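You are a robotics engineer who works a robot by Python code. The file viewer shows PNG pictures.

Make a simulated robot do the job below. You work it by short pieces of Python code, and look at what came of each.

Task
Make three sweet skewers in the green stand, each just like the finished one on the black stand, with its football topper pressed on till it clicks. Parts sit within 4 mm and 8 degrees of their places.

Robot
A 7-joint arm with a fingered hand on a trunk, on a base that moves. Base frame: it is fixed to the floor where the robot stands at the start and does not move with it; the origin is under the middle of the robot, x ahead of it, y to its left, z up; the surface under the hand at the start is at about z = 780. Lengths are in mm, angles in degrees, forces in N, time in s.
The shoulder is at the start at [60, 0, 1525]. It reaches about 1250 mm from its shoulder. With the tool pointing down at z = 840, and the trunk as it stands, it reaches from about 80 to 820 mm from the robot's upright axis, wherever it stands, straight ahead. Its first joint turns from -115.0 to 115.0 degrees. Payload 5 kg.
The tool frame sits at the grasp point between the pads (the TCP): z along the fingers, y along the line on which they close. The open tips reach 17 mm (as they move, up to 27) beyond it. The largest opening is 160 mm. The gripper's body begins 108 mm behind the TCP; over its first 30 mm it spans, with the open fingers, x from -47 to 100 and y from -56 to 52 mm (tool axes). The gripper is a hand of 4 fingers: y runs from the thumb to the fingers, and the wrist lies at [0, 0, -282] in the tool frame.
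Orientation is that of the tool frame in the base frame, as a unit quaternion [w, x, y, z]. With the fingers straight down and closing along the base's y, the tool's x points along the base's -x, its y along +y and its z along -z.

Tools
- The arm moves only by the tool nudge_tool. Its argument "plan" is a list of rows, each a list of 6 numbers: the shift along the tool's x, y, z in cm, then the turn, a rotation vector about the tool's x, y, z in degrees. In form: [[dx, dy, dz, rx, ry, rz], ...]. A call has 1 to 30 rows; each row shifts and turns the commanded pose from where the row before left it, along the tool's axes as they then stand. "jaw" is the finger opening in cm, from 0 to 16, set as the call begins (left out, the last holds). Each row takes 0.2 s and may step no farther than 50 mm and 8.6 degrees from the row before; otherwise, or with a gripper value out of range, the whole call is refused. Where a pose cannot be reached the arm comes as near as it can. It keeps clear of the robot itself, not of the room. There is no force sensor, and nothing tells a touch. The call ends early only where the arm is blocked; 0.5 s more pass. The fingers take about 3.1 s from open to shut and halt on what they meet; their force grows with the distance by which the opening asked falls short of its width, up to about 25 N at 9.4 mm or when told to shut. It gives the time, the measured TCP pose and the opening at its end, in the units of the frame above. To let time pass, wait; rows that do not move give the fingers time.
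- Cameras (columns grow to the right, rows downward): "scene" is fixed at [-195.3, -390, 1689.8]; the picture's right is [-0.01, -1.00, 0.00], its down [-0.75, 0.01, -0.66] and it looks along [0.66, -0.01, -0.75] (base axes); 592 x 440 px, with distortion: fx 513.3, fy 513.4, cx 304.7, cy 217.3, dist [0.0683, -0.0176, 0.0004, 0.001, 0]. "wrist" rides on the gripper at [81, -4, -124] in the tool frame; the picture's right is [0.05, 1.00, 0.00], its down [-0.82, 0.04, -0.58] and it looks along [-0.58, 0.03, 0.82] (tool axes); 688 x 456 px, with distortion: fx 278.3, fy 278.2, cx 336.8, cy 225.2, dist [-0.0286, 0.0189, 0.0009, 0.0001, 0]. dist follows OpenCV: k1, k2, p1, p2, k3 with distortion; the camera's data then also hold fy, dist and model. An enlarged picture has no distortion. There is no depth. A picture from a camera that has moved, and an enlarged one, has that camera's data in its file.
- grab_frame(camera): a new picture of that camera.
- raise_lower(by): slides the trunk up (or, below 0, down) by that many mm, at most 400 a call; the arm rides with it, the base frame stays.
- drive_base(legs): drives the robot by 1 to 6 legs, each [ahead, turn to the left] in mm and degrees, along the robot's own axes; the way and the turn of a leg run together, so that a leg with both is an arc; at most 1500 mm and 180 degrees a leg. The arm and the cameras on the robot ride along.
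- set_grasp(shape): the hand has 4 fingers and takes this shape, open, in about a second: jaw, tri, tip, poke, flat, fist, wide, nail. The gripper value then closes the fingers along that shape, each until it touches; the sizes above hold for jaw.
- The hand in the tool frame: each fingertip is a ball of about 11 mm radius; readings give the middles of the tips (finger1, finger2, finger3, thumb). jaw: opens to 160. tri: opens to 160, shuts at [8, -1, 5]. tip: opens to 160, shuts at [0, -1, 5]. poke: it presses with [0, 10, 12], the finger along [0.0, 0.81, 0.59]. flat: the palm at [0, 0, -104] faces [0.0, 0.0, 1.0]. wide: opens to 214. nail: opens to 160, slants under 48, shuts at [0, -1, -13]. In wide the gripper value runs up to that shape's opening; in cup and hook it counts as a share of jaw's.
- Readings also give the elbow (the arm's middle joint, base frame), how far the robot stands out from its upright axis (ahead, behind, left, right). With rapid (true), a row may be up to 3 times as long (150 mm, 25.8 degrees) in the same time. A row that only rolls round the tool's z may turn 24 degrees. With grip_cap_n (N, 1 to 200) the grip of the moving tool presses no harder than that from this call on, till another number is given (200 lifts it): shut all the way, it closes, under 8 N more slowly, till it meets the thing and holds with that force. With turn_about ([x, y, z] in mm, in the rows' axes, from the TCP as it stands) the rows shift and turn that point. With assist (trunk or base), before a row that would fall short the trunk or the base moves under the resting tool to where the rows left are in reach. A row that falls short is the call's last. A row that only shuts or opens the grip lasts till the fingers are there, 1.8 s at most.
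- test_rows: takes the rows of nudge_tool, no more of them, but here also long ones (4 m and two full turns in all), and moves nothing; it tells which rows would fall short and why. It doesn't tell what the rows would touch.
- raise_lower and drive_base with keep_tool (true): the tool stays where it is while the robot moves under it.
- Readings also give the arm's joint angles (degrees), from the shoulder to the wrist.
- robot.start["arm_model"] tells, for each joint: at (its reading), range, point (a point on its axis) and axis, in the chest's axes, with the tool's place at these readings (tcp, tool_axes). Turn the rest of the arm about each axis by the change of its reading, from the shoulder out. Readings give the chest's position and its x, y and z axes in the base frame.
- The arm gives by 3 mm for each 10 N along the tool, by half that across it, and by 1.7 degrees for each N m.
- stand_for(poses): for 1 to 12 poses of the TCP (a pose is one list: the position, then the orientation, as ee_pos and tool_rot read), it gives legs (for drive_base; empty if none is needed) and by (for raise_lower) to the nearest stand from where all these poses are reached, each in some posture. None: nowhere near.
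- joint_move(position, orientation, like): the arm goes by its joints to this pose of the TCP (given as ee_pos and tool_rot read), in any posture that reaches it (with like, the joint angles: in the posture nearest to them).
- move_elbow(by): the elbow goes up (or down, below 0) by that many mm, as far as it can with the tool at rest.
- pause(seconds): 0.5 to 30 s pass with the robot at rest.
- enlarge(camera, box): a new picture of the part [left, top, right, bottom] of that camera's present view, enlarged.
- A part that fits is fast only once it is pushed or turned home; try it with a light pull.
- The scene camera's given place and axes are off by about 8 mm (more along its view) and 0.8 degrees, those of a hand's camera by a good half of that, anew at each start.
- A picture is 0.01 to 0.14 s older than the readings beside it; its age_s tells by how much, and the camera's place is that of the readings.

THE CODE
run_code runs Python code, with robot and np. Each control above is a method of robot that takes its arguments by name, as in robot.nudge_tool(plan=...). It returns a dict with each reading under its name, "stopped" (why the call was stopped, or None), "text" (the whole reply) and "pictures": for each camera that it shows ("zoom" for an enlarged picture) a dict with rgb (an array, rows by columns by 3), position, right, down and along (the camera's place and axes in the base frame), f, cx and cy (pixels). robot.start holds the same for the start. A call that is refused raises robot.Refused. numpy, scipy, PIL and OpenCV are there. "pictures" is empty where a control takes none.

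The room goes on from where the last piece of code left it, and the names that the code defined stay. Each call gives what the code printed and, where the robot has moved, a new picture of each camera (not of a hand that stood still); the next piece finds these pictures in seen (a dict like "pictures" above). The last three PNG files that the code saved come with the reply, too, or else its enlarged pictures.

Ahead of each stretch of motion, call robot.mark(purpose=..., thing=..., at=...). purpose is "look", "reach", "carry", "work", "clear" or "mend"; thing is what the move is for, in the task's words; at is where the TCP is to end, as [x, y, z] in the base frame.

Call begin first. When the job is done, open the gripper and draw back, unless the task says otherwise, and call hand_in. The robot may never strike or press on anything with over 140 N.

Request:
begin()

```text
The code runs in /workdir/runs/start0.
t: 0.0
ee_pos: [610.5, 38.5, 1093.3]
tool_rot: [0.0, -0.001, 1.0, -0.001]
gripper_width: 160.3
shape: jaw
fingertips: [[30.2, 91.0, 6.2], [0.0, 89.8, 7.2], [-29.7, 89.9, 7.8], [0.1, -92.1, 3.6]]
joint angles: [-7.9, 49.8, -4.6, 117.5, 15.9, 13.2, -100.6]
elbow: [466.8, 52.3, 1812.7]
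trunk travel left (down, up): [-880.0, 110.0]
robot x, y, heading: [-2.0, 1.8, 0.0]
stands out: [668.0, 310.0, 350.0, 350.0]
chest position: [0.1, -0.1, 1524.6]
chest axes: [[1.0, 0.0, -0.0001], [0.0, 1.0, -0.0001], [0.0001, 0.0001, 1.0]]
at 0 s; pictures: scene, wrist
```

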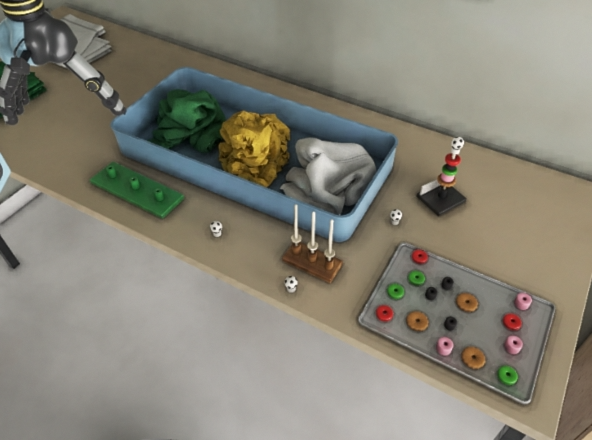

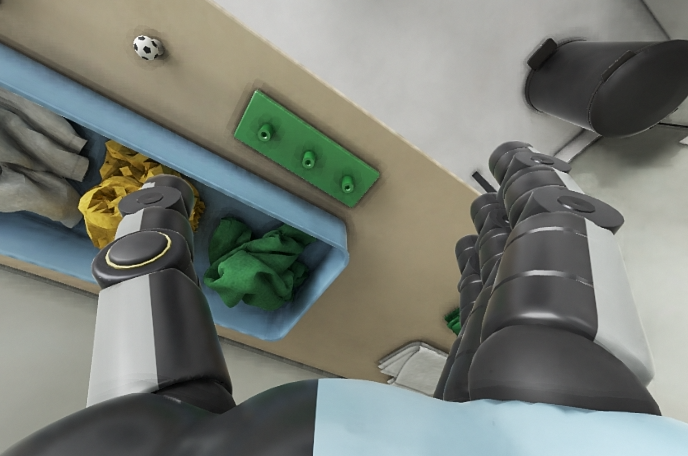

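```python
import numpy as np, cv2, json
from PIL import Image
print({k:(v if k!='pictures' else None) for k,v in robot.start.items()})
for c,p in robot.start['pictures'].items():
    print(c,{k:v for k,v in p.items() if k!='rgb'})
z1=robot.enlarge(camera='scene',box=[405,125,505,225])
z2=robot.enlarge(camera='scene',box=[260,190,370,300])
z3=robot.enlarge(camera='scene',box=[350,230,570,410])
print(z1['text'])
print({k:(v if k!='rgb' else v.shape) for k,v in z1['pictures']['zoom'].items()})
```

```text
{'stopped': None, 'text': 't: 0.0\nee_pos: [610.5, 38.5, 1093.3]\ntool_rot: [0.0, -0.001, 1.0, -0.001]\ngripper_width: 160.3\nshape: jaw\nfingertips: [[30.2, 91.0, 6.2], [0.0, 89.8, 7.2], [-29.7, 89.9, 7.8], [0.1, -92.1, 3.6]]\njoint angles: [-7.9, 49.8, -4.6, 117.5, 15.9, 13.2, -100.6]\nelbow: [466.8, 52.3, 1812.7]\ntrunk travel left (down, up): [-880.0, 110.0]\nrobot x, y, heading: [-2.0, 1.8, 0.0]\nstands out: [668.0, 310.0, 350.0, 350.0]\nchest position: [0.1, -0.1, 1524.6]\nchest axes: [[1.0, 0.0, -0.0001], [0.0, 1.0, -0.0001], [0.0001, 0.0001, 1.0]]', 't': 0.0, 'ee_pos': [610.5, 38.5, 1093.3], 'tool_rot': [0.0, -0.001, 1.0, -0.001], 'gripper_width': 160.3, 'shape': 'jaw', 'fingertips': [[30.2, 91.0, 6.2], [0.0, 89.8, 7.2], [-29.7, 89.9, 7.8], [0.1, -92.1, 3.6]], 'joint angles': [-7.9, 49.8, -4.6, 117.5, 15.9, 13.2, -100.6], 'elbow': [466.8, 52.3, 1812.7], 'trunk travel left (down, up)': [-880.0, 110.0], 'robot x, y, heading': [-2.0, 1.8, 0.0], 'stands out': [668.0, 310.0, 350.0, 350.0], 'chest position': [0.1, -0.1, 1524.6], 'chest axes': [[1.0, 0.0, -0.0001], [0.0, 1.0, -0.0001], [0.0001, 0.0001, 1.0]], 'pictures': None, 'arm_model': {'at': [-7.9, 49.83, -4.63, 117.55, 15.88, 13.18, -100.56], 'range': [[-112.0, 112.0], [-18.0, 155.0], [-147.0, 147.0], [2.0, 147.0],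 [-164.0, 164.0], [-115.0, 115.0], [-172.0, 172.0]], 'point': [[59.9, -0.2, -99.9], [59.9, -0.2, 0.1], [173.2, 15.6, 96.7], [465.7, 52.6, 289.2], [540.7, 50.8, 155.1], [611.0, 37.9, -149.9], [611.1, 38.0, -219.9]], 'axis': [[0.0001, 0.0001, -1.0], [-0.1375, 0.9905, 0.0001], [0.7569, 0.105, 0.6451], [-0.0855, 0.9944, -0.0616], [0.2245, -0.041, -0.9736], [0.1834, 0.983, 0.0009], [0.0003, 0.0009, -1.0]], 'slides': [False, False, False, False, False, False, False], 'tcp': [611.1, 38.2, -431.7], 'tool_axes': [[-1.0, 0.0002, -0.0003], [0.0002, 1.0, 0.0009], [0.0003, 0.0009, -1.0]]}}
scene {'position': array([-195.3, -390. , 1689.8]), 'right': array([-0.0129, -0.9999,  0.    ]), 'down': array([-0.7472,  0.0096, -0.6645]), 'along': array([ 0.6644, -0.0086, -0.7473]), 'f': 513.3, 'cx': 304.7, 'cy': 217.3, 'fy': 513.4, 'dist': array([ 0.0683, -0.0176,  0.0004,  0.001 ,  0.    ]), 'model': 'radial', 'age_s': 0.043}
wrist {'position': array([ 530.1,   33.7, 1217.1]), 'right': array([-0.0517,  0.9987,  0.0015]), 'down': array([0.8151, 0.0414, 0.5778]), 'along': array([ 0.577 ,  0.0311, -0.8162]), 'f': 278.3, 'cx': 336.8, 'cy': 225.2, 'fy': 278.2, 'dist': array([-0.0286,  0.0189,  0.0009,  0.0001,  0.    ]), 'model': 'radial', 'age_s': 0.037}
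4.46 times; it has an f, cx and cy of its own
{'position': array([-195.3, -390. , 1689.8]), 'right': array([-0.0129, -0.9999,  0.    ]), 'down': array([-0.7472,  0.0096, -0.6645]), 'along': array([ 0.6644, -0.0086, -0.7473]), 'f': 2290.5, 'cx': -368.6, 'cy': 409.8, 'age_s': 0.043, 'rgb': (444, 592, 3)}
at 0 s; pictures: 002_zoom.png, 003_zoom.png, 004_zoom.png
```

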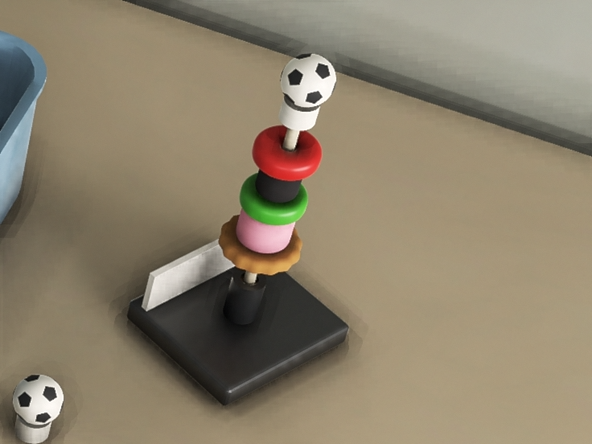

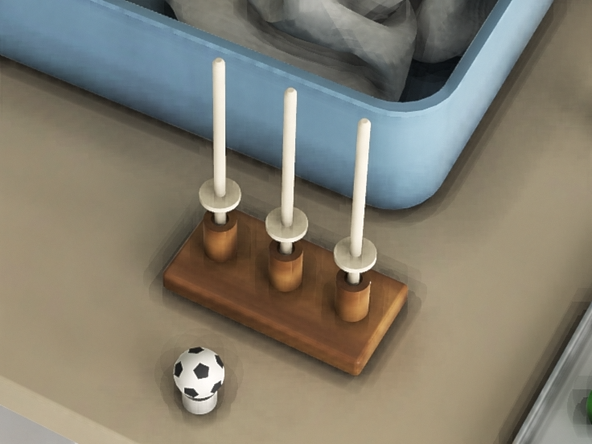

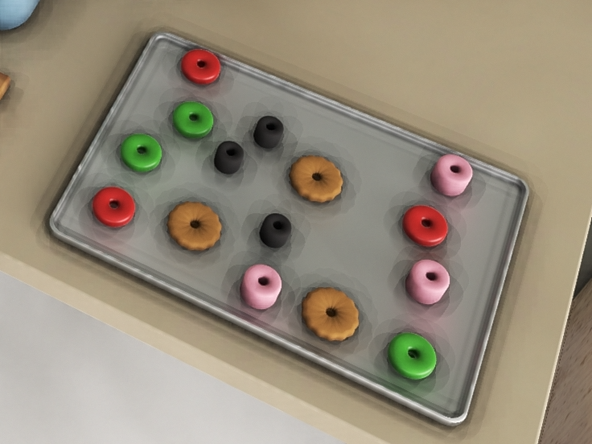

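```python
Z={}
def zoom(name,cam,box):
    r=robot.enlarge(camera=cam,box=box); Z[name]=r['pictures']['zoom']; print(name,r['text'],Z[name]['f'],Z[name]['cx'],Z[name]['cy']); return Z[name]
Z['model']=z1['pictures']['zoom'];Z['sticks']=z2['pictures']['zoom'];Z['tray']=z3['pictures']['zoom']
zoom('model2','scene',[410,130,500,200])
zoom('green','scene',[85,150,190,225])
zoom('wgreen','wrist',[225,80,390,215])
```

```text
model2 6.37 times; it has an f, cx and cy of its own 3268.8 -652.7 553.2
green 5.74 times; it has an f, cx and cy of its own 2948.0 1248.4 392.4
wgreen 3.31 times; it has an f, cx and cy of its own 920.9 442.1 486.0
at 0 s; pictures: 005_zoom.png, 006_zoom.png, 007_zoom.png
```

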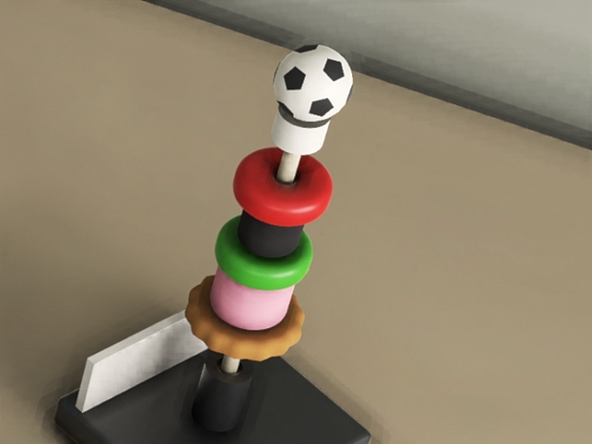

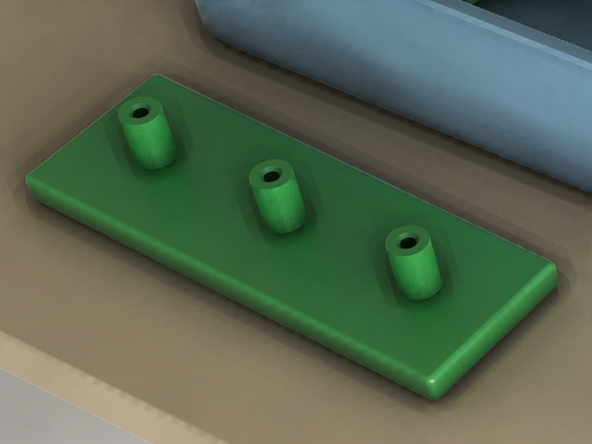

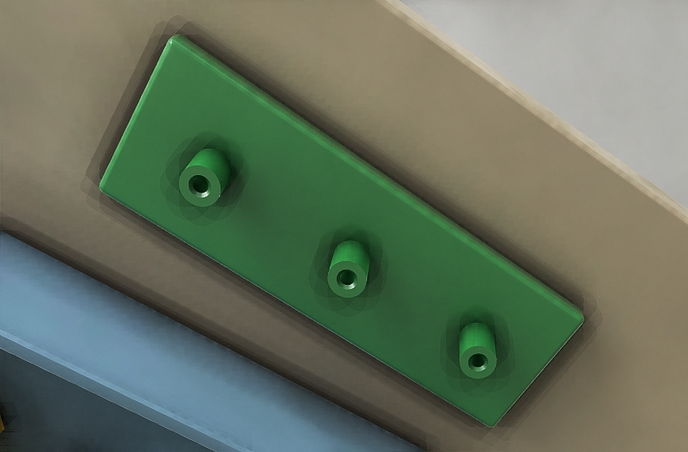

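```python
from scipy.spatial.transform import Rotation as Rot
np.set_printoptions(precision=2,suppress=True,linewidth=150)
def K_(p): return np.array([[p['f'],0,p['cx']],[0,p.get('fy',p['f']),p['cy']],[0,0,1.]])
def Rc(p):
    M=np.array([p['right'],p['down'],p['along']],float).T
    U,S,V=np.linalg.svd(M); return U@V
def ray(p,uv):
    d=np.array(p.get('dist',np.zeros(5)),float)
    n=cv2.undistortPoints(np.array([[uv]],float),K_(p),d)[0,0]
    v=Rc(p)@np.array([n[0],n[1],1.]); return np.array(p['position'],float),v/np.linalg.norm(v)
def onz(p,uv,z):
    o,v=ray(p,uv); return o+v*(z-o[2])/v[2]
def proj(p,X):
    X=np.atleast_2d(np.array(X,float)); c=(X-p['position'])@Rc(p)
    d=np.array(p.get('dist',np.zeros(5)),float)
    return cv2.projectPoints(c,np.zeros(3),np.zeros(3),K_(p),d)[0][:,0].squeeze()
def tri(*obs):
    A=np.zeros((3,3));b=np.zeros(3);rs=[]
    for p,uv in obs:
        o,v=ray(p,uv);M=np.eye(3)-np.outer(v,v);A+=M;b+=M@o;rs.append((o,M))
    X=np.linalg.solve(A,b); return X,[round(float(np.linalg.norm(M@(X-o))),2) for o,M in rs]
S0=robot.start['pictures']['scene'];W0=robot.start['pictures']['wrist']
for a,b in [((141,111),(478,361)),((271,175),(346,279)),((408,242),(200,185))]:
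    print(tri((Z['green'],a),(Z['wgreen'],b)))
for a,b in [((27,179),(584,319)),((156,74),(493,427)),((556,264),(100,187)),((433,385),(174,35))]:
    print('corner',tri((Z['green'],a),(Z['wgreen'],b)))
print('ball',tri((S0,(216,227)),(W0,(146,47))))
for n,uv in dict(b1=(216,234),b2=(291,289),b3=(396,221),wood=(313,265),model=(442,200),t1=(403,243),t2=(358,321),t3=(530,404),t4=(555,305),e1=(15,182),e2=(556,440)).items(): print(n,onz(S0,uv,780))
```

```text
(array([722.58,  61.88, 843.7 ]), [1.78, 1.78])
(array([688.55,   1.9 , 838.59]), [1.59, 1.59])
(array([653.18, -59.16, 833.5 ]), [0.78, 0.78])
corner (array([711.74, 113.73, 815.73]), [3.29, 3.29])
corner (array([771.61,  73.71, 820.2 ]), [1.59, 1.59])
corner (array([ 666.48, -111.61,  804.97]), [0.42, 0.42])
corner (array([602.46, -71.43, 802.36]), [0.56, 0.56])
ball (array([ 558.63, -200.37,  811.93]), [0.03, 0.03])
b1 [ 564.86 -195.65  780.  ]
b2 [ 411.89 -368.96  780.  ]
b3 [ 599.24 -614.89  780.  ]
wood [ 473.68 -416.81  780.  ]
model [ 665.65 -734.95  780.  ]
t1 [ 532.94 -621.95  780.  ]
t2 [ 334.23 -503.63  780.  ]
t3 [ 167.87 -792.07  780.  ]
t4 [ 369.25 -904.79  780.  ]
e1 [740.09 316.21 780.  ]
e2 [ 107.82 -815.84  780.  ]
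at 0 s; pictures: none, as the robot has not moved
```

```python
def q2R(q): return Rot.from_quat([q[1],q[2],q[3],q[0]]).as_matrix()
def R2q(R):
    x,y,z,w=Rot.from_matrix(R).as_quat(); return [w,x,y,z]
def Rdown(h):
    # tool pointing down, tool y (thumb->finger) has heading h
    a=np.radians(h); y=np.array([np.cos(a),np.sin(a),0]); z=np.array([0,0,-1.]); return np.array([np.cross(y,z),y,z]).T
CMD={'p':np.array([610.8,38.3,1093.1]),'R':Rdown(90)}
def rows_from(poses,p0=None,R0=None):
    p=CMD['p'] if p0 is None else p0; R=CMD['R'] if R0 is None else R0; rows=[]
    for P,Q in poses:
        d=R.T@(np.array(P)-p)/10; rv=np.degrees(Rot.from_matrix(R.T@Q).as_rotvec())
        rows.append([round(float(v),4) for v in list(d)+list(rv)]); p=np.array(P,float);R=Q
    return rows
sw={'red1':(201,66),'green1':(193,118),'green2':(141,152),'red2':(113,206),'black1':(268,126),'black2':(229,152),'black3':(275,225),'bis1':(316,177),'bis2':(194,225),'bis3':(331,312),'pink1':(454,169),'pink2':(430,276),'pink3':(262,282),'red3':(426,224),'green3':(413,354)}
SW0={k:onz(Z['tray'],v,795 if k[:2] in('re','gr','bi') else 805) for k,v in sw.items()}
for k,v in SW0.items(): print(k,v,np.hypot(v[0],v[1]).round(0))
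for k,uv in dict(s1=(220,216),s2=(286,247),s3=(353,279)).items(): print(k,onz(Z['sticks'],uv,820))
poses=[list(SW0['pink1'][:2])+[795]+R2q(Rdown(-29)),list(SW0['green3'][:2])+[795]+R2q(Rdown(-29)),[722,62,1000]+R2q(Rdown(-29)),[722,62,860]+R2q(Rdown(-29)),[599,-615,805]+R2q(Rdown(-29))]
poses=[[float(x) for x in p] for p in poses]
print(robot.stand_for(poses=poses)['text'])
print(robot.test_rows(plan=rows_from([([470,-420,1050],Rdown(-29)),([*SW0['pink1'][:2],1000],Rdown(-29)),([*SW0['pink1'][:2],795],Rdown(-29))]))['text'])
```

```text
red1 [ 483.09 -649.16  795.  ] 809.0
green1 [ 427.98 -633.45  795.  ] 764.0
green2 [ 394.35 -584.88  795.  ] 705.0
red2 [ 343.2  -555.67  795.  ] 653.0
black1 [ 412.12 -692.07  805.  ] 805.0
black2 [ 386.83 -654.98  805.  ] 761.0
black3 [ 318.41 -679.17  805.  ] 750.0
bis1 [ 368.27 -724.88  795.  ] 813.0
bis2 [ 325.04 -618.05  795.  ] 698.0
bis3 [ 249.14 -709.86  795.  ] 752.0
pink1 [ 368.11 -834.99  805.  ] 913.0
pink2 [ 272.79 -788.61  805.  ] 834.0
pink3 [ 269.42 -659.45  805.  ] 712.0
red3 [ 323.57 -802.71  795.  ] 865.0
green3 [ 214.93 -762.75  795.  ] 792.0
s1 [ 502.39 -380.57  820.  ]
s2 [ 480.92 -415.47  820.  ]
s3 [ 459.33 -450.01  820.  ]
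legs: [[0.0, -63.4], [167.7, 0.0], [0.0, 63.4]]
by: -200.0
would fall short: row 3 (row 3: the arm is stretched; short by 73.0 mm and 0.0 degrees; the last pose is in reach with the trunk moved by -100.0 mm; with assist the robot looks for a place from which the rows are in reach)
fingertips at the last pose, as now bent (base frame): [[462.0, -852.0, 787.0], [447.0, -878.0, 787.0], [433.0, -905.0, 787.0], [288.0, -790.0, 790.0]]
at 0 s; pictures: scene, wrist
```

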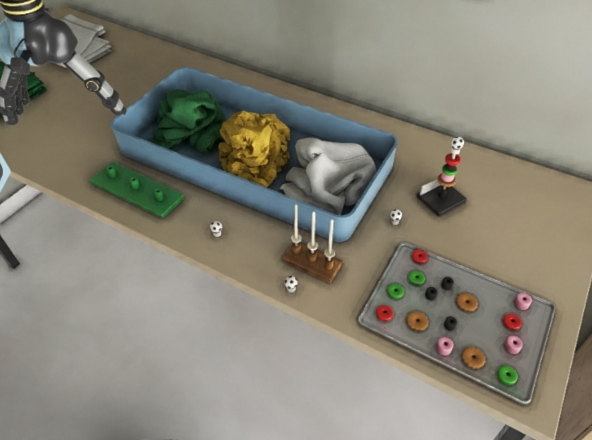

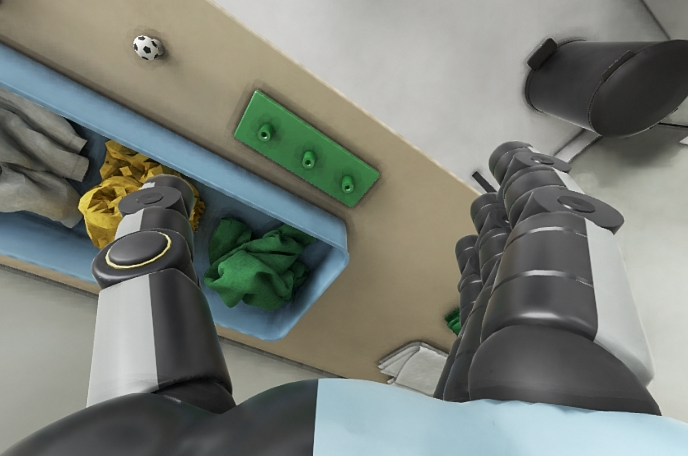

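```python
def height_over(p,uv,xy):
    o,v=ray(p,uv); t=((np.array(xy[:2])-o[:2])@v[:2])/(v[:2]@v[:2]); X=o+t*v; return X,np.linalg.norm(X[:2]-xy[:2])
for k,uv,top,col in [('s1',(220,216),(219,60),(220,193)),('s2',(286,247),(290,90),(287,222)),('s3',(353,279),(365,122),(355,253))]:
    b=onz(Z['sticks'],uv,820); print(k,b,height_over(Z['sticks'],top,b),height_over(Z['sticks'],col,b))
zoom('ball1','scene',[180,200,270,267])
zoom('wball1','wrist',[90,10,205,86])
zoom('sticks2','scene',[268,200,366,290])
```

```text
s1 [ 502.39 -380.57  820.  ] (array([ 502.4 , -381.59,  942.52]), np.float64(1.0217613209529055)) (array([ 502.39, -380.81,  839.42]), np.float64(0.23999820188437604))
s2 [ 480.92 -415.47  820.  ] (array([ 480.9 , -416.  ,  943.76]), np.float64(0.52945174220776)) (array([ 480.91, -415.75,  841.21]), np.float64(0.2801257635451522))
s3 [ 459.33 -450.01  820.  ] (array([ 459.21, -451.32,  944.42]), np.float64(1.318192983457007)) (array([ 459.31, -450.25,  842.19]), np.float64(0.24165238841258554))
ball1 6.60 times; it has an f, cx and cy of its own 3389.4 820.7 115.2
wball1 5.85 times; it has an f, cx and cy of its own 1627.5 1462.5 1275.7
sticks2 4.94 times; it has an f, cx and cy of its own 2535.1 235.4 85.5
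at 0 s; pictures: 011_zoom.png, 012_zoom.png, 013_zoom.png
```

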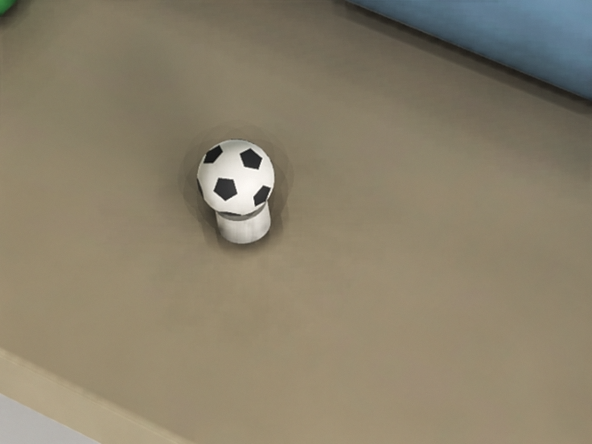

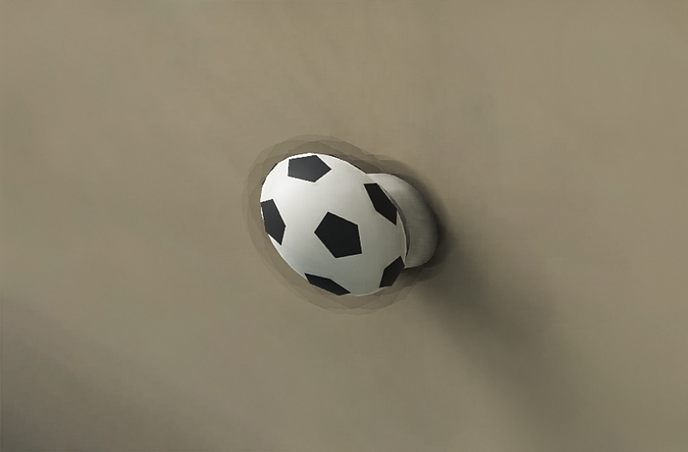

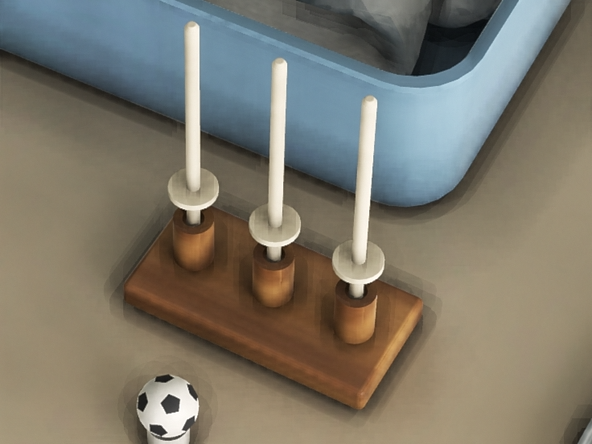

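```python
LOG=[]
LAST={'r':robot.start}
def show(r):
    p=np.array(r['ee_pos']);R=q2R(r['tool_rot'])
    e=np.degrees(Rot.from_matrix(R@CMD['R'].T).as_rotvec())
    print('t',r['t'],'pos',p,'err',p-CMD['p'],'roterr',e,'w',r['gripper_width'],'stop',r['stopped'])
    print('   tips',r['fingertips'],'j',r['joint angles'],'chest z',r['chest position'][2])
def path(wps,step=42,rot=7.5,blend=40,ease=True):
    # wps: list of (pos,R); polyline with rounded corners, eased at both ends
    P=[CMD['p']]+[np.array(w[0],float) for w in wps]; Rs=[CMD['R']]+[w[1] for w in wps]
    n=len(P); L=[np.linalg.norm(P[i+1]-P[i]) for i in range(n-1)]
    def at(s):
        i=min(int(s),n-2);f=s-i
        return P[i]+f*(P[i+1]-P[i]), Rot.from_rotvec(f*Rot.from_matrix(Rs[i+1]@Rs[i].T).as_rotvec()).as_matrix()@Rs[i]
    ss=np.linspace(0,n-1,200*(n-1)+1);pts=[];rs=[]
    for s in ss:
        p,R=at(s)
        for k in range(1,n-1):
            b=min(blend,L[k-1]*.49,L[k]*.49)
            if b<1e-6: continue
            a0=k-b/L[k-1];a1=k+b/L[k]
            if a0<s<a1:
                t=0.5*(s-a0)/(k-a0) if s<k else 0.5+0.5*(s-k)/(a1-k)
                p=(1-t)**2*at(a0)[0]+2*t*(1-t)*P[k]+t*t*at(a1)[0]
        pts.append(p);rs.append(R)
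    pts=np.array(pts);rr=Rot.from_matrix(np.array(rs))
    dc=np.maximum(np.linalg.norm(np.diff(pts,axis=0),axis=1)/step,np.degrees((rr[1:]*rr[:-1].inv()).magnitude())/rot)
    c=np.r_[0,np.cumsum(dc)];T=c[-1]
    if ease and T>2:
        N=int(np.ceil(T+1.3)); w=np.ones(N); w[0]=0.5; w[-1]=0.35
        if N>3: w[-2]=0.85
    else:
        N=max(1,int(np.ceil(T-1e-6))); w=np.ones(N)
    cs=np.cumsum(w)/w.sum()*T; out=[]
    for x in cs[:-1]:
        s=np.interp(x,c,np.arange(len(c)));i=min(int(s),len(c)-2);f=s-i
        out.append((pts[i]*(1-f)+pts[i+1]*f,rs[int(round(s))]))
    out.append((P[-1],Rs[-1])); return out
def run(poses,jaw=None,quiet=False,**kw):
    rows=rows_from(poses)
    if jaw is not None: kw['jaw']=jaw/10
    r=robot.nudge_tool(plan=rows,**kw)
    CMD['p']=np.array(poses[-1][0],float);CMD['R']=poses[-1][1]
    LAST['r']=r;LOG.append((r,CMD['p'].copy(),CMD['R'].copy()))
    if not quiet or r['stopped']: show(r)
    if r['stopped']: print(r['text'])
    return r
def go(wps,jaw=None,step=42,rot=7.5,blend=40,ease=True,quiet=False,**kw):
    return run(path(wps,step,rot,blend,ease),jaw,quiet,**kw)
robot.mark(purpose='reach',thing='first stick',at=[502,-381,890])
r=robot.set_grasp(shape='tip');print(r['text'])
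r=go([([572,-105,1075],Rdown(38))],jaw=40)
V={}
V['a']=r['pictures']['wrist']
print(r['text'])
```

```text
t: 0.9
ee_pos: [610.6, 38.5, 1093.3]
tool_rot: [0.0, -0.001, 1.0, 0.0]
gripper_width: 160.3
shape: tip
fingertips: [[30.3, 117.7, -8.4], [0.0, 89.8, 7.2], [-30.2, 118.1, -9.3], [-0.6, -93.1, 3.6]]
joint angles: [-7.9, 49.8, -4.6, 117.5, 15.9, 13.2, -100.6]
elbow: [466.8, 52.3, 1812.7]
trunk travel left (down, up): [-880.0, 110.0]
robot x, y, heading: [-2.0, 1.8, 0.0]
stands out: [668.0, 310.0, 350.0, 350.0]
chest position: [0.2, -0.2, 1524.6]
chest axes: [[1.0, 0.0, -0.0001], [0.0, 1.0, -0.0001], [0.0001, 0.0001, 1.0]]
t 3.2 pos [ 572.1 -105.  1074.1] err [ 0.1  0.  -0.9] roterr [ 0.1  -0.05  0.05] w 47.7 stop None
   tips [[30.0, 124.4, -15.4], [0.0, 30.8, 6.0], [-30.4, 125.4, -15.4], [-0.2, -40.1, 4.3]] j [6.2, 51.0, -6.2, 121.1, 32.7, 9.4, -80.4] chest z 1524.6
Traceback (most recent call last):
  File "code6", line 54, in <module>
    V['a']=r['pictures']['wrist']
           ~~~~~~~~~~~~~^^^^^^^^^
KeyError: 'wrist'
at 3 s; pictures: scene, wrist
```

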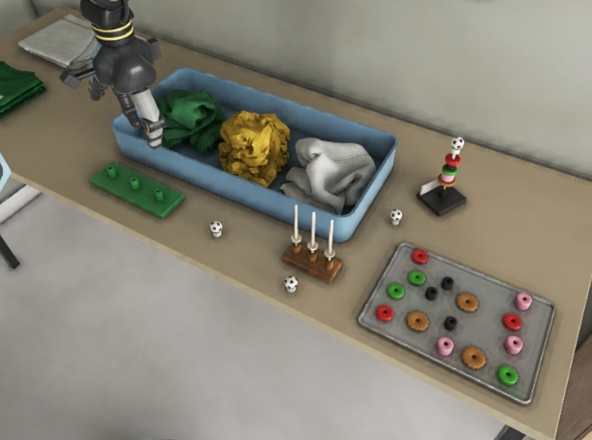

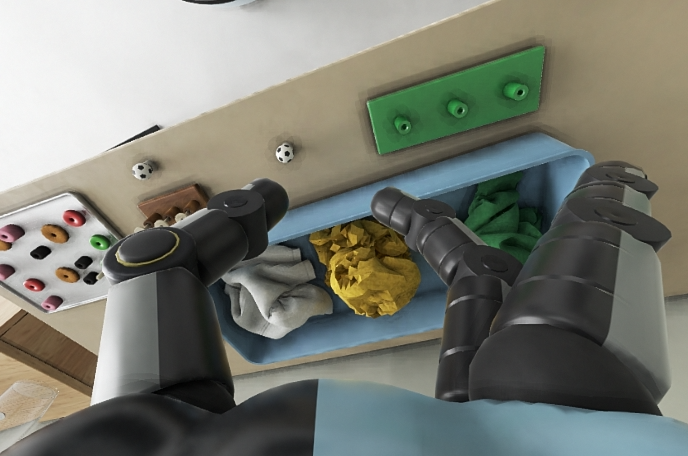

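```python
r=robot.grab_frame(camera='wrist');print(r['text']);V['a']=r['pictures']['wrist'];V['0']=W0
print({k:v for k,v in V['a'].items() if k!='rgb'})
zoom('a_green','wrist',[360,35,555,165])
zoom('a_ball1','wrist',[228,115,343,191])
zoom('a_ball2','wrist',[110,150,225,226])
```

```text
taken
{'position': array([ 517.4,  -43.6, 1199.4]), 'right': array([0.75, 0.66, 0.  ]), 'down': array([ 0.53, -0.62,  0.58]), 'along': array([ 0.38, -0.43, -0.82]), 'f': 278.3, 'cx': 336.8, 'cy': 225.2, 'fy': 278.2, 'dist': array([-0.03,  0.02,  0.  ,  0.  ,  0.  ]), 'model': 'radial', 'age_s': 0.044}
a_green 3.42 times; it has an f, cx and cy of its own 950.4 -72.7 658.2
a_ball1 5.88 times; it has an f, cx and cy of its own 1636.2 648.1 653.7
a_ball2 5.87 times; it has an f, cx and cy of its own 1634.0 1347.2 447.7
at 3 s; pictures: 018_zoom.png, 019_zoom.png, 020_zoom.png
```

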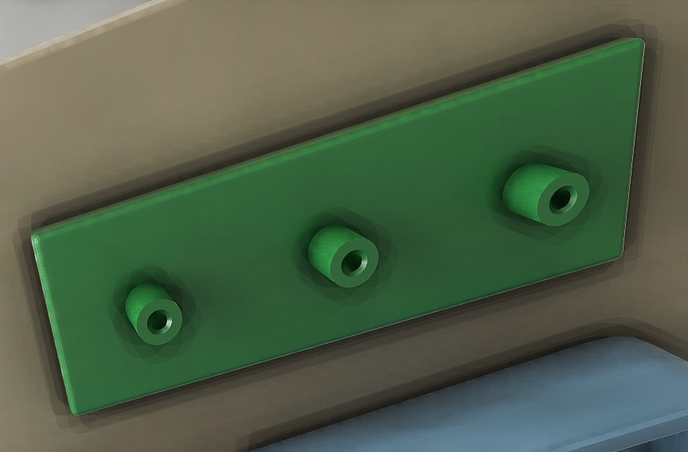

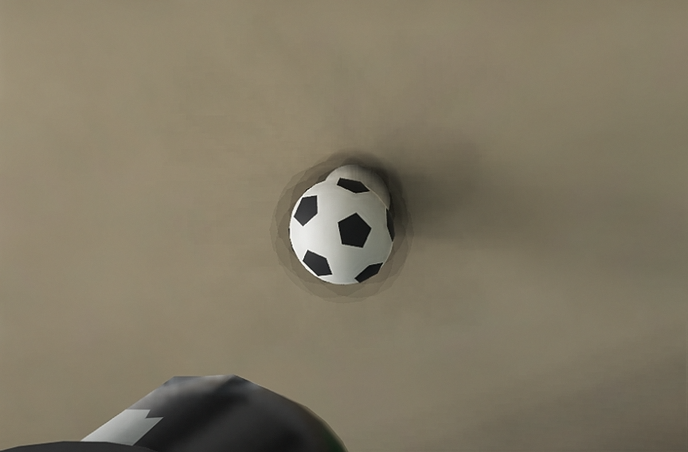

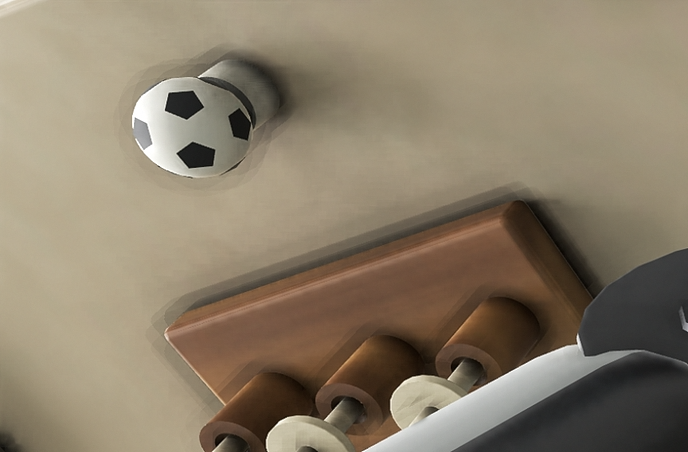

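```python
zoom('a_tray','wrist',[0,185,190,315])
zoom('a_hand','scene',[85,90,185,165])
zoom('ball23','scene',[360,190,450,257])
zoom('ball2','scene',[250,250,340,317])
```

```text
a_tray 3.44 times; it has an f, cx and cy of its own 957.5 1178.4 140.7
a_hand 5.94 times; it has an f, cx and cy of its own 3051.5 1295.4 751.5
ball23 6.64 times; it has an f, cx and cy of its own 3407.9 -366.9 180.9
ball2 6.59 times; it has an f, cx and cy of its own 3380.2 359.9 -212.8
at 3 s; pictures: 022_zoom.png, 023_zoom.png, 024_zoom.png
```

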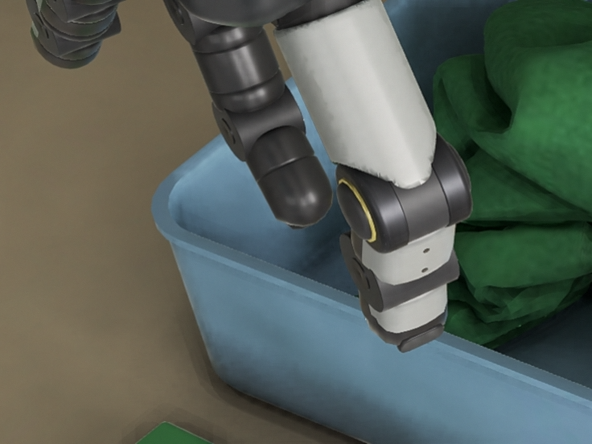

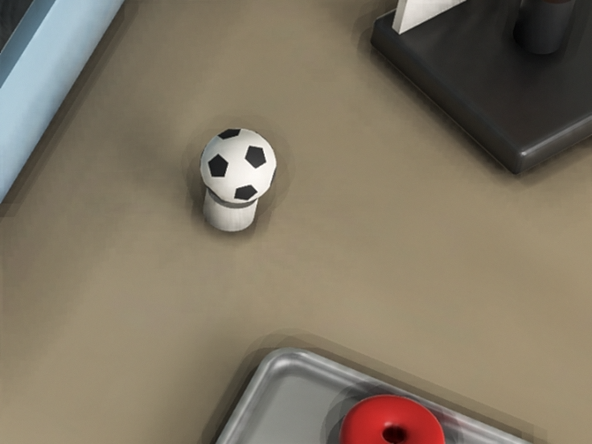

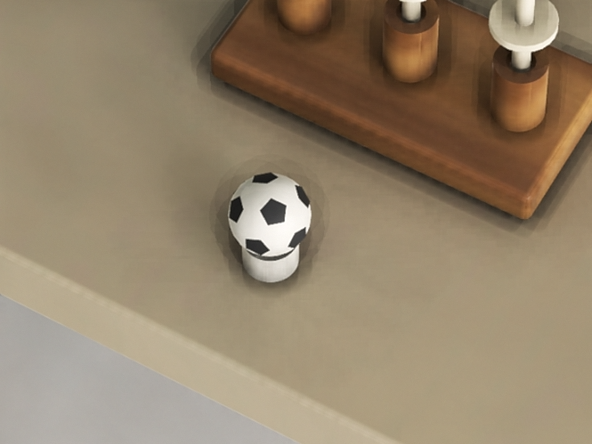

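```python
def snap(name):
    V[name]=robot.grab_frame(camera='wrist')['pictures']['wrist']; V[name]['r']=LAST['r']; V[name]['cmd']=(CMD['p'].copy(),CMD['R'].copy()); return V[name]
V['a']['r']=LAST['r'];V['0']['r']=robot.start
r=go([([503,-381,1070],Rdown(-31.8))],jaw=30)
snap('b');
```

```text
t 6.0 pos [ 502.8 -380.8 1069.5] err [-0.2  0.2 -0.5] roterr [-0.04 -0.16 -0.15] w 30.5 stop None
   tips [[30.0, 124.4, -15.4], [0.5, 25.8, 5.7], [-30.4, 125.4, -15.4], [0.0, -28.4, 3.7]] j [23.3, 56.1, -21.1, 112.2, 53.2, 21.9, -54.6] chest z 1524.3
at 6 s; pictures: scene, wrist
```

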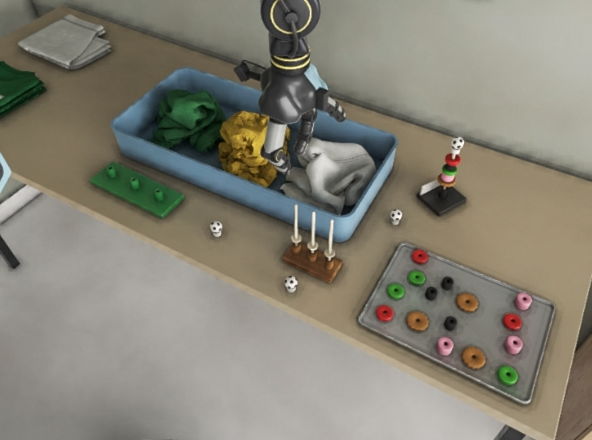

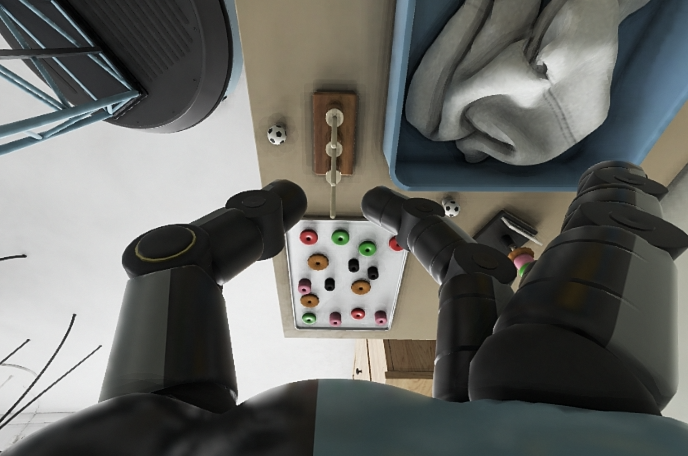

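```python
zoom('b_sticks','wrist',[240,85,440,225])
zoom('b_tray','wrist',[255,215,435,335])
zoom('b_ball3','wrist',[420,180,560,290])
```

```text
b_sticks 3.20 times; it has an f, cx and cy of its own 889.6 333.7 452.8
b_tray 3.75 times; it has an f, cx and cy of its own 1042.4 313.0 38.4
b_ball3 4.07 times; it has an f, cx and cy of its own 1131.9 -284.6 186.6
at 6 s; pictures: 028_zoom.png, 029_zoom.png, 030_zoom.png
```

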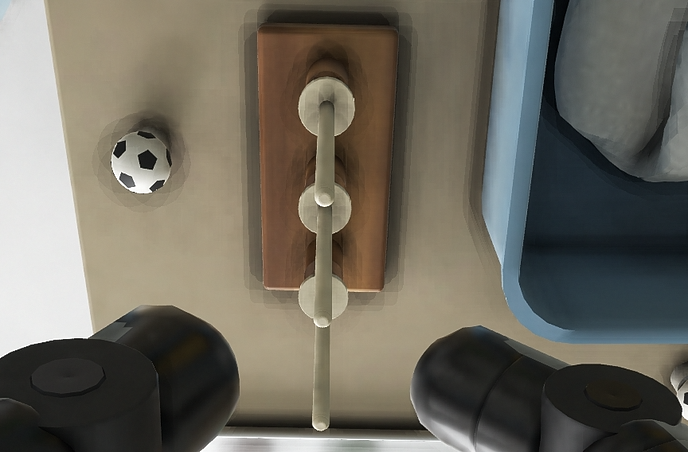

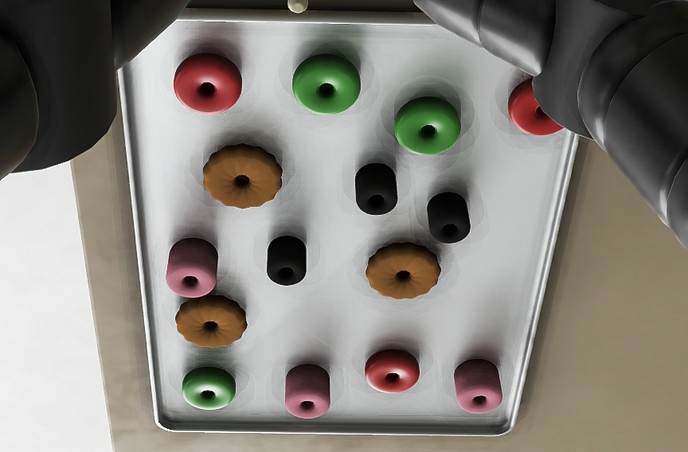

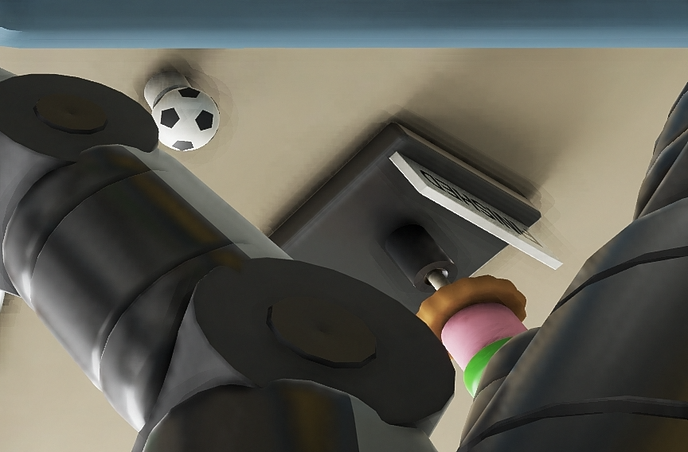

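View /workdir/runs/start0/021_zoom.png

```text
The path /workdir/runs/start0/021_zoom.png does not exist. Please provide a valid path.
```

```python
def save(p,name,box=None,s=1,pts=None,curves=None):
    im=p['rgb'] if isinstance(p,dict) else p
    im=np.ascontiguousarray(im).astype(np.uint8)
    if box is None: box=[0,0,im.shape[1],im.shape[0]]
    box=[int(b) for b in box]; box[0]=max(box[0],0);box[1]=max(box[1],0)
    c=cv2.resize(im[box[1]:box[3],box[0]:box[2]],None,fx=s,fy=s,interpolation=cv2.INTER_CUBIC)
    T=lambda q:((np.array(q,float)-box[:2]+0.5)*s-0.5)
    for q in (pts if pts is not None else []):
        x,y=T(q); cv2.drawMarker(c,(int(round(x)),int(round(y))),(0,255,255),cv2.MARKER_CROSS,9,1)
    for cu in (curves or []):
        cv2.polylines(c,[np.round(T(cu)*16).astype(np.int32)],False,(255,0,255),1,cv2.LINE_AA,4)
    if name: Image.fromarray(c).save(name+'.png')
    return c
save(Z['a_tray'],'v1');
import os;print(os.getcwd(),os.listdir('.'))
```

```text
/workdir/runs/start0 ['now.json', '.link', '.new', '.mark', 'v1.png', '.shown', 'printed.txt', 'pics']
at 6 s; pictures: v1.png
```

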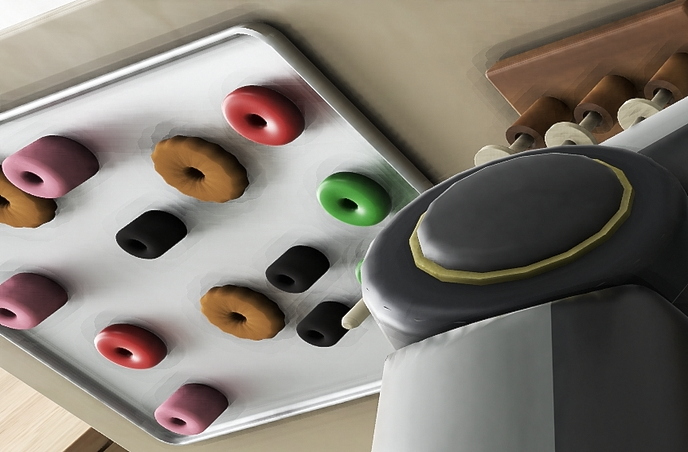

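```python
from scipy.optimize import least_squares
OBS=[] # (landmark, picture, uv, sigma_px)
def ob(l,pic,uv,s=1.0): OBS.append((l,Z[pic] if isinstance(pic,str) else pic,np.array(uv,float),s))
for l,a,b,c in [('G1',(141,111),(478,361),(563,199)),('G2',(271,175),(346,279),(354,262)),('G3',(408,242),(200,185),(160,321))]:
    ob(l,'green',a);ob(l,'wgreen',b);ob(l,'a_green',c)
ob('B1','ball1',(236,177));ob('B1','wball1',(335,224.5),1.5);ob('B1','a_ball1',(342,231),1.5)
ob('B2','ball2',(270,214));ob('B2','a_ball2',(193,127),1.5);ob('B2','b_sticks',(141,161))
ob('B3','ball23',(238,166));ob('B3','b_ball3',(186,119))
for l,a,b in [('T1',(192,26),(324,200)),('T2',(279,63),(321,321)),('T3',(370,101),(320,423)),('C1',(193,187),(326,106)),('C2',(275,224),(324,208)),('C3',(358,260),(323,298))]:
    ob(l,'sticks2',a,1.5);ob(l,'b_sticks',b,1.5)
ob('C1','a_ball2',(428,405),3)
for l,a,b,c in [('pink3',(262,276),(30,178),(190,282)),('pink1',(455,169),(177,422),(479,400)),('pink2',(430,276),(6,314),(307,404)),('red2',(113,205),(256,121),(207,90)),('green2',(141,151),(347,205),(326,90)),('bis2',(194,224),(194,174),(241,181)),('bis1',(316,177),(236,317),(402,275)),('red3',(426,223),(123,352),(392,375)),('black3',(276,224),(137,244),(286,273)),('black2',(230,152),(285,279),(376,202))]:
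    s=1.3 if l[0]=='p' else 2.5
    ob(l,'tray',a,s);ob(l,'a_tray',b,s);ob(l,'b_tray',c,s)
CAL={'w':np.zeros(6),'s':np.zeros(6)}
def isscene(p): return abs(p['position'][2]-1689.8)<0.2 and abs(p['position'][0]+195.3)<0.2
def corr(p,c=None,e=None):
    if c is None: c=CAL['s' if isscene(p) else 'w']
    R=Rc(p); pos=np.array(p['position'],float)+R@c[:3]; R=R@Rot.from_rotvec(np.radians(c[3:6])).as_matrix()
    if e is not None:
        pos=pos+e[:3]; R=Rot.from_rotvec(np.radians(e[3:])).as_matrix()@R
    q=dict(p);q['position']=pos;q['right']=R[:,0];q['down']=R[:,1];q['along']=R[:,2];return q
def fastproj(p,X):
    c=np.array([p['right'],p['down'],p['along']])@(X-p['position'])
    if 'dist' in p: return proj(p,X)
    return np.array([p['f']*c[0]/c[2]+p['cx'],p['f']*c[1]/c[2]+p['cy']])
LM={}
def BA(extra=None,verbose=True):
    names=sorted(set(o[0] for o in OBS)); views=sorted(set(tuple(np.round(o[1]['position'],1)) for o in OBS if not isscene(o[1])))
    X0=[]
    for n in names:
        oo=[(corr(o[1]),o[2]) for o in OBS if o[0]==n]
        X0.append(LM[n] if n in LM else tri(*oo)[0])
    nv=len(views)
    x0=np.r_[CAL['w'],CAL['s'],np.zeros(6*nv),np.ravel(X0)]
    pics={id(o[1]):o[1] for o in OBS}
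    def res(x):
        E=x[12:12+6*nv].reshape(-1,6);X=dict(zip(names,x[12+6*nv:].reshape(-1,3)))
        cp={k:(corr(p,x[6:12]) if isscene(p) else corr(p,x[:6],E[views.index(tuple(np.round(p['position'],1)))])) for k,p in pics.items()}
        r=[(fastproj(cp[id(p)],X[l])-uv)/s for l,p,uv,s in OBS]
        r=list(np.ravel(r))+list(x[:3]/3)+list(x[3:6]/0.35)+list(x[6:9]/7)+list(x[9:12]/0.6)+list((E/np.array([.25,.25,.25,.05,.05,.05])).ravel())
        if extra: r+=extra(X,x)
        return np.array(r)
    s=least_squares(res,x0,loss='soft_l1',f_scale=2)
    x=s.x;CAL['w']=x[:6].copy();CAL['s']=x[6:12].copy()
    sd=np.sqrt(np.diag(np.linalg.inv(s.jac.T@s.jac)))
    for i,n in enumerate(names): LM[n]=x[12+6*nv+3*i:15+6*nv+3*i].copy()
    if verbose:
        print('cost',s.cost,'n',len(OBS));print('w',CAL['w'],sd[:6]);print('s',CAL['s'],sd[6:12]);print('E',x[12:12+6*nv].reshape(-1,6))
        for i,n in enumerate(names): print(n,LM[n],sd[12+6*nv+3*i:15+6*nv+3*i])
        rr=s.fun[:2*len(OBS)].reshape(-1,2)
        for o,q in zip(OBS,rr):
            if np.abs(q).max()>2: print('  big',o[0],o[2],q)
    return s
def extra(X,x):
    r=[]
    for g,sg in [(['G1','G2','G3'],.1),(['B1','B2','B3'],.1),(['T1','T2','T3'],.3),(['C1','C2','C3'],.3),(['pink1','pink2','pink3'],.2),(['bis1','bis2'],.3),(['red2','red3'],.3)]:
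        g=[k for k in g if k in X]
        r+=[(X[a][2]-X[g[0]][2])/sg for a in g[1:]]
    r+=list((X['G1']+X['G3']-2*X['G2'])[:2]/0.1)
    return r
BA(extra);
```

```text
cost 15.942939142299132 n 60
w [ 1.92  0.71 -0.82 -0.04  0.18 -0.27] [1.06 2.   2.43 0.14 0.16 0.17]
s [-0.46  3.37  5.3  -0.07  0.36 -0.29] [3.33 4.13 4.08 0.18 0.18 0.17]
E [[ 0.03  0.07 -0.1   0.04 -0.01 -0.02]
 [-0.   -0.04  0.08 -0.03 -0.    0.01]
 [-0.03 -0.03  0.03 -0.02  0.02  0.02]]
B1 [ 562.25 -206.45  799.89] [0.83 0.86 3.51]
B2 [ 410.44 -376.34  799.89] [1.02 1.16 3.51]
B3 [ 595.01 -618.13  799.9 ] [2.02 2.29 3.51]
C1 [ 497.48 -386.95  837.1 ] [1.14 1.27 3.46]
C2 [ 477.64 -422.01  837.07] [1.23 1.39 3.46]
C3 [ 457.81 -456.79  837.13] [1.34 1.53 3.46]
G1 [739.77  65.59 815.13] [1.9  1.51 3.73]
G2 [700.41   1.7  815.13] [1.61 1.26 3.73]
G3 [661.06 -62.18 815.12] [1.35 1.08 3.72]
T1 [ 497.59 -387.7   939.03] [1.13 1.27 3.22]
T2 [ 477.62 -421.77  939.07] [1.23 1.39 3.22]
T3 [ 458.   -456.29  938.91] [1.34 1.53 3.22]
bis1 [ 370.28 -732.97  787.54] [2.42 3.14 3.79]
bis2 [ 327.69 -626.02  787.54] [2.09 2.61 3.79]
black2 [ 387.85 -663.64  798.33] [2.19 2.96 3.96]
black3 [ 319.9  -687.76  798.65] [2.32 3.02 3.89]
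green2 [ 396.34 -592.58  789.33] [1.96 2.62 4.01]
pink1 [ 368.69 -842.63  800.93] [2.67 3.37 3.66]
pink2 [ 273.87 -795.7   800.89] [2.58 3.16 3.66]
pink3 [ 270.91 -666.65  801.  ] [2.16 2.54 3.66]
red2 [ 345.04 -564.    788.97] [1.87 2.31 3.79]
red3 [ 325.59 -810.6   788.97] [2.71 3.54 3.79]
  big C1 [428. 405.] [1.22 2.23]
  big pink3 [262. 276.] [0.23 2.65]
at 6 s; pictures: none, as the robot has not moved
```

```python
def toolpose(r): return np.array(r['ee_pos'],float),q2R(r['tool_rot'])
def sphere_sil(p,C,rad,n=60):
    v=C-p['position'];d=np.linalg.norm(v);v=v/d;a=np.cross(v,[0.3,0.5,0.1]);a/=np.linalg.norm(a);b=np.cross(v,a)
    t=np.linspace(0,2*np.pi,n);c=C-v*rad**2/d;rr=rad*np.sqrt(1-rad**2/d**2)
    return proj(p,c+rr*(np.outer(np.cos(t),a)+np.outer(np.sin(t),b)))
def circ(C,rad,ax=(0,0,1),n=60):
    ax=np.array(ax,float);ax/=np.linalg.norm(ax);a=np.cross(ax,[0.3,0.9,0.1]);a/=np.linalg.norm(a);b=np.cross(ax,a);t=np.linspace(0,2*np.pi,n)
    return np.array(C)+rad*(np.outer(np.cos(t),a)+np.outer(np.sin(t),b))
def tipsW(r):
    p,R=toolpose(r); return [p+R@np.array(t) for t in r['fingertips']]
zz=zoom('b_tips','wrist',[235,150,445,270]);cp=corr(zz)
save(zz,'v1',s=1.5,curves=[sphere_sil(cp,t,11) for t in tipsW(LAST['r'])])
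cp=corr(W0);save(W0,'v2',box=[100,110,600,300],s=2.5,curves=[sphere_sil(cp,t,11) for t in tipsW(robot.start)])
zz=zoom('b_stips','scene',[245,115,335,185]);cp=corr(zz)
save(zz,'v3',s=1.5,curves=[sphere_sil(cp,t,11) for t in tipsW(LAST['r'])]);
```

```text
b_tips 3.26 times; it has an f, cx and cy of its own 906.2 333.4 276.2
b_stips 6.37 times; it has an f, cx and cy of its own 3268.8 389.4 649.6
at 6 s; pictures: v1.png, v2.png, v3.png
```

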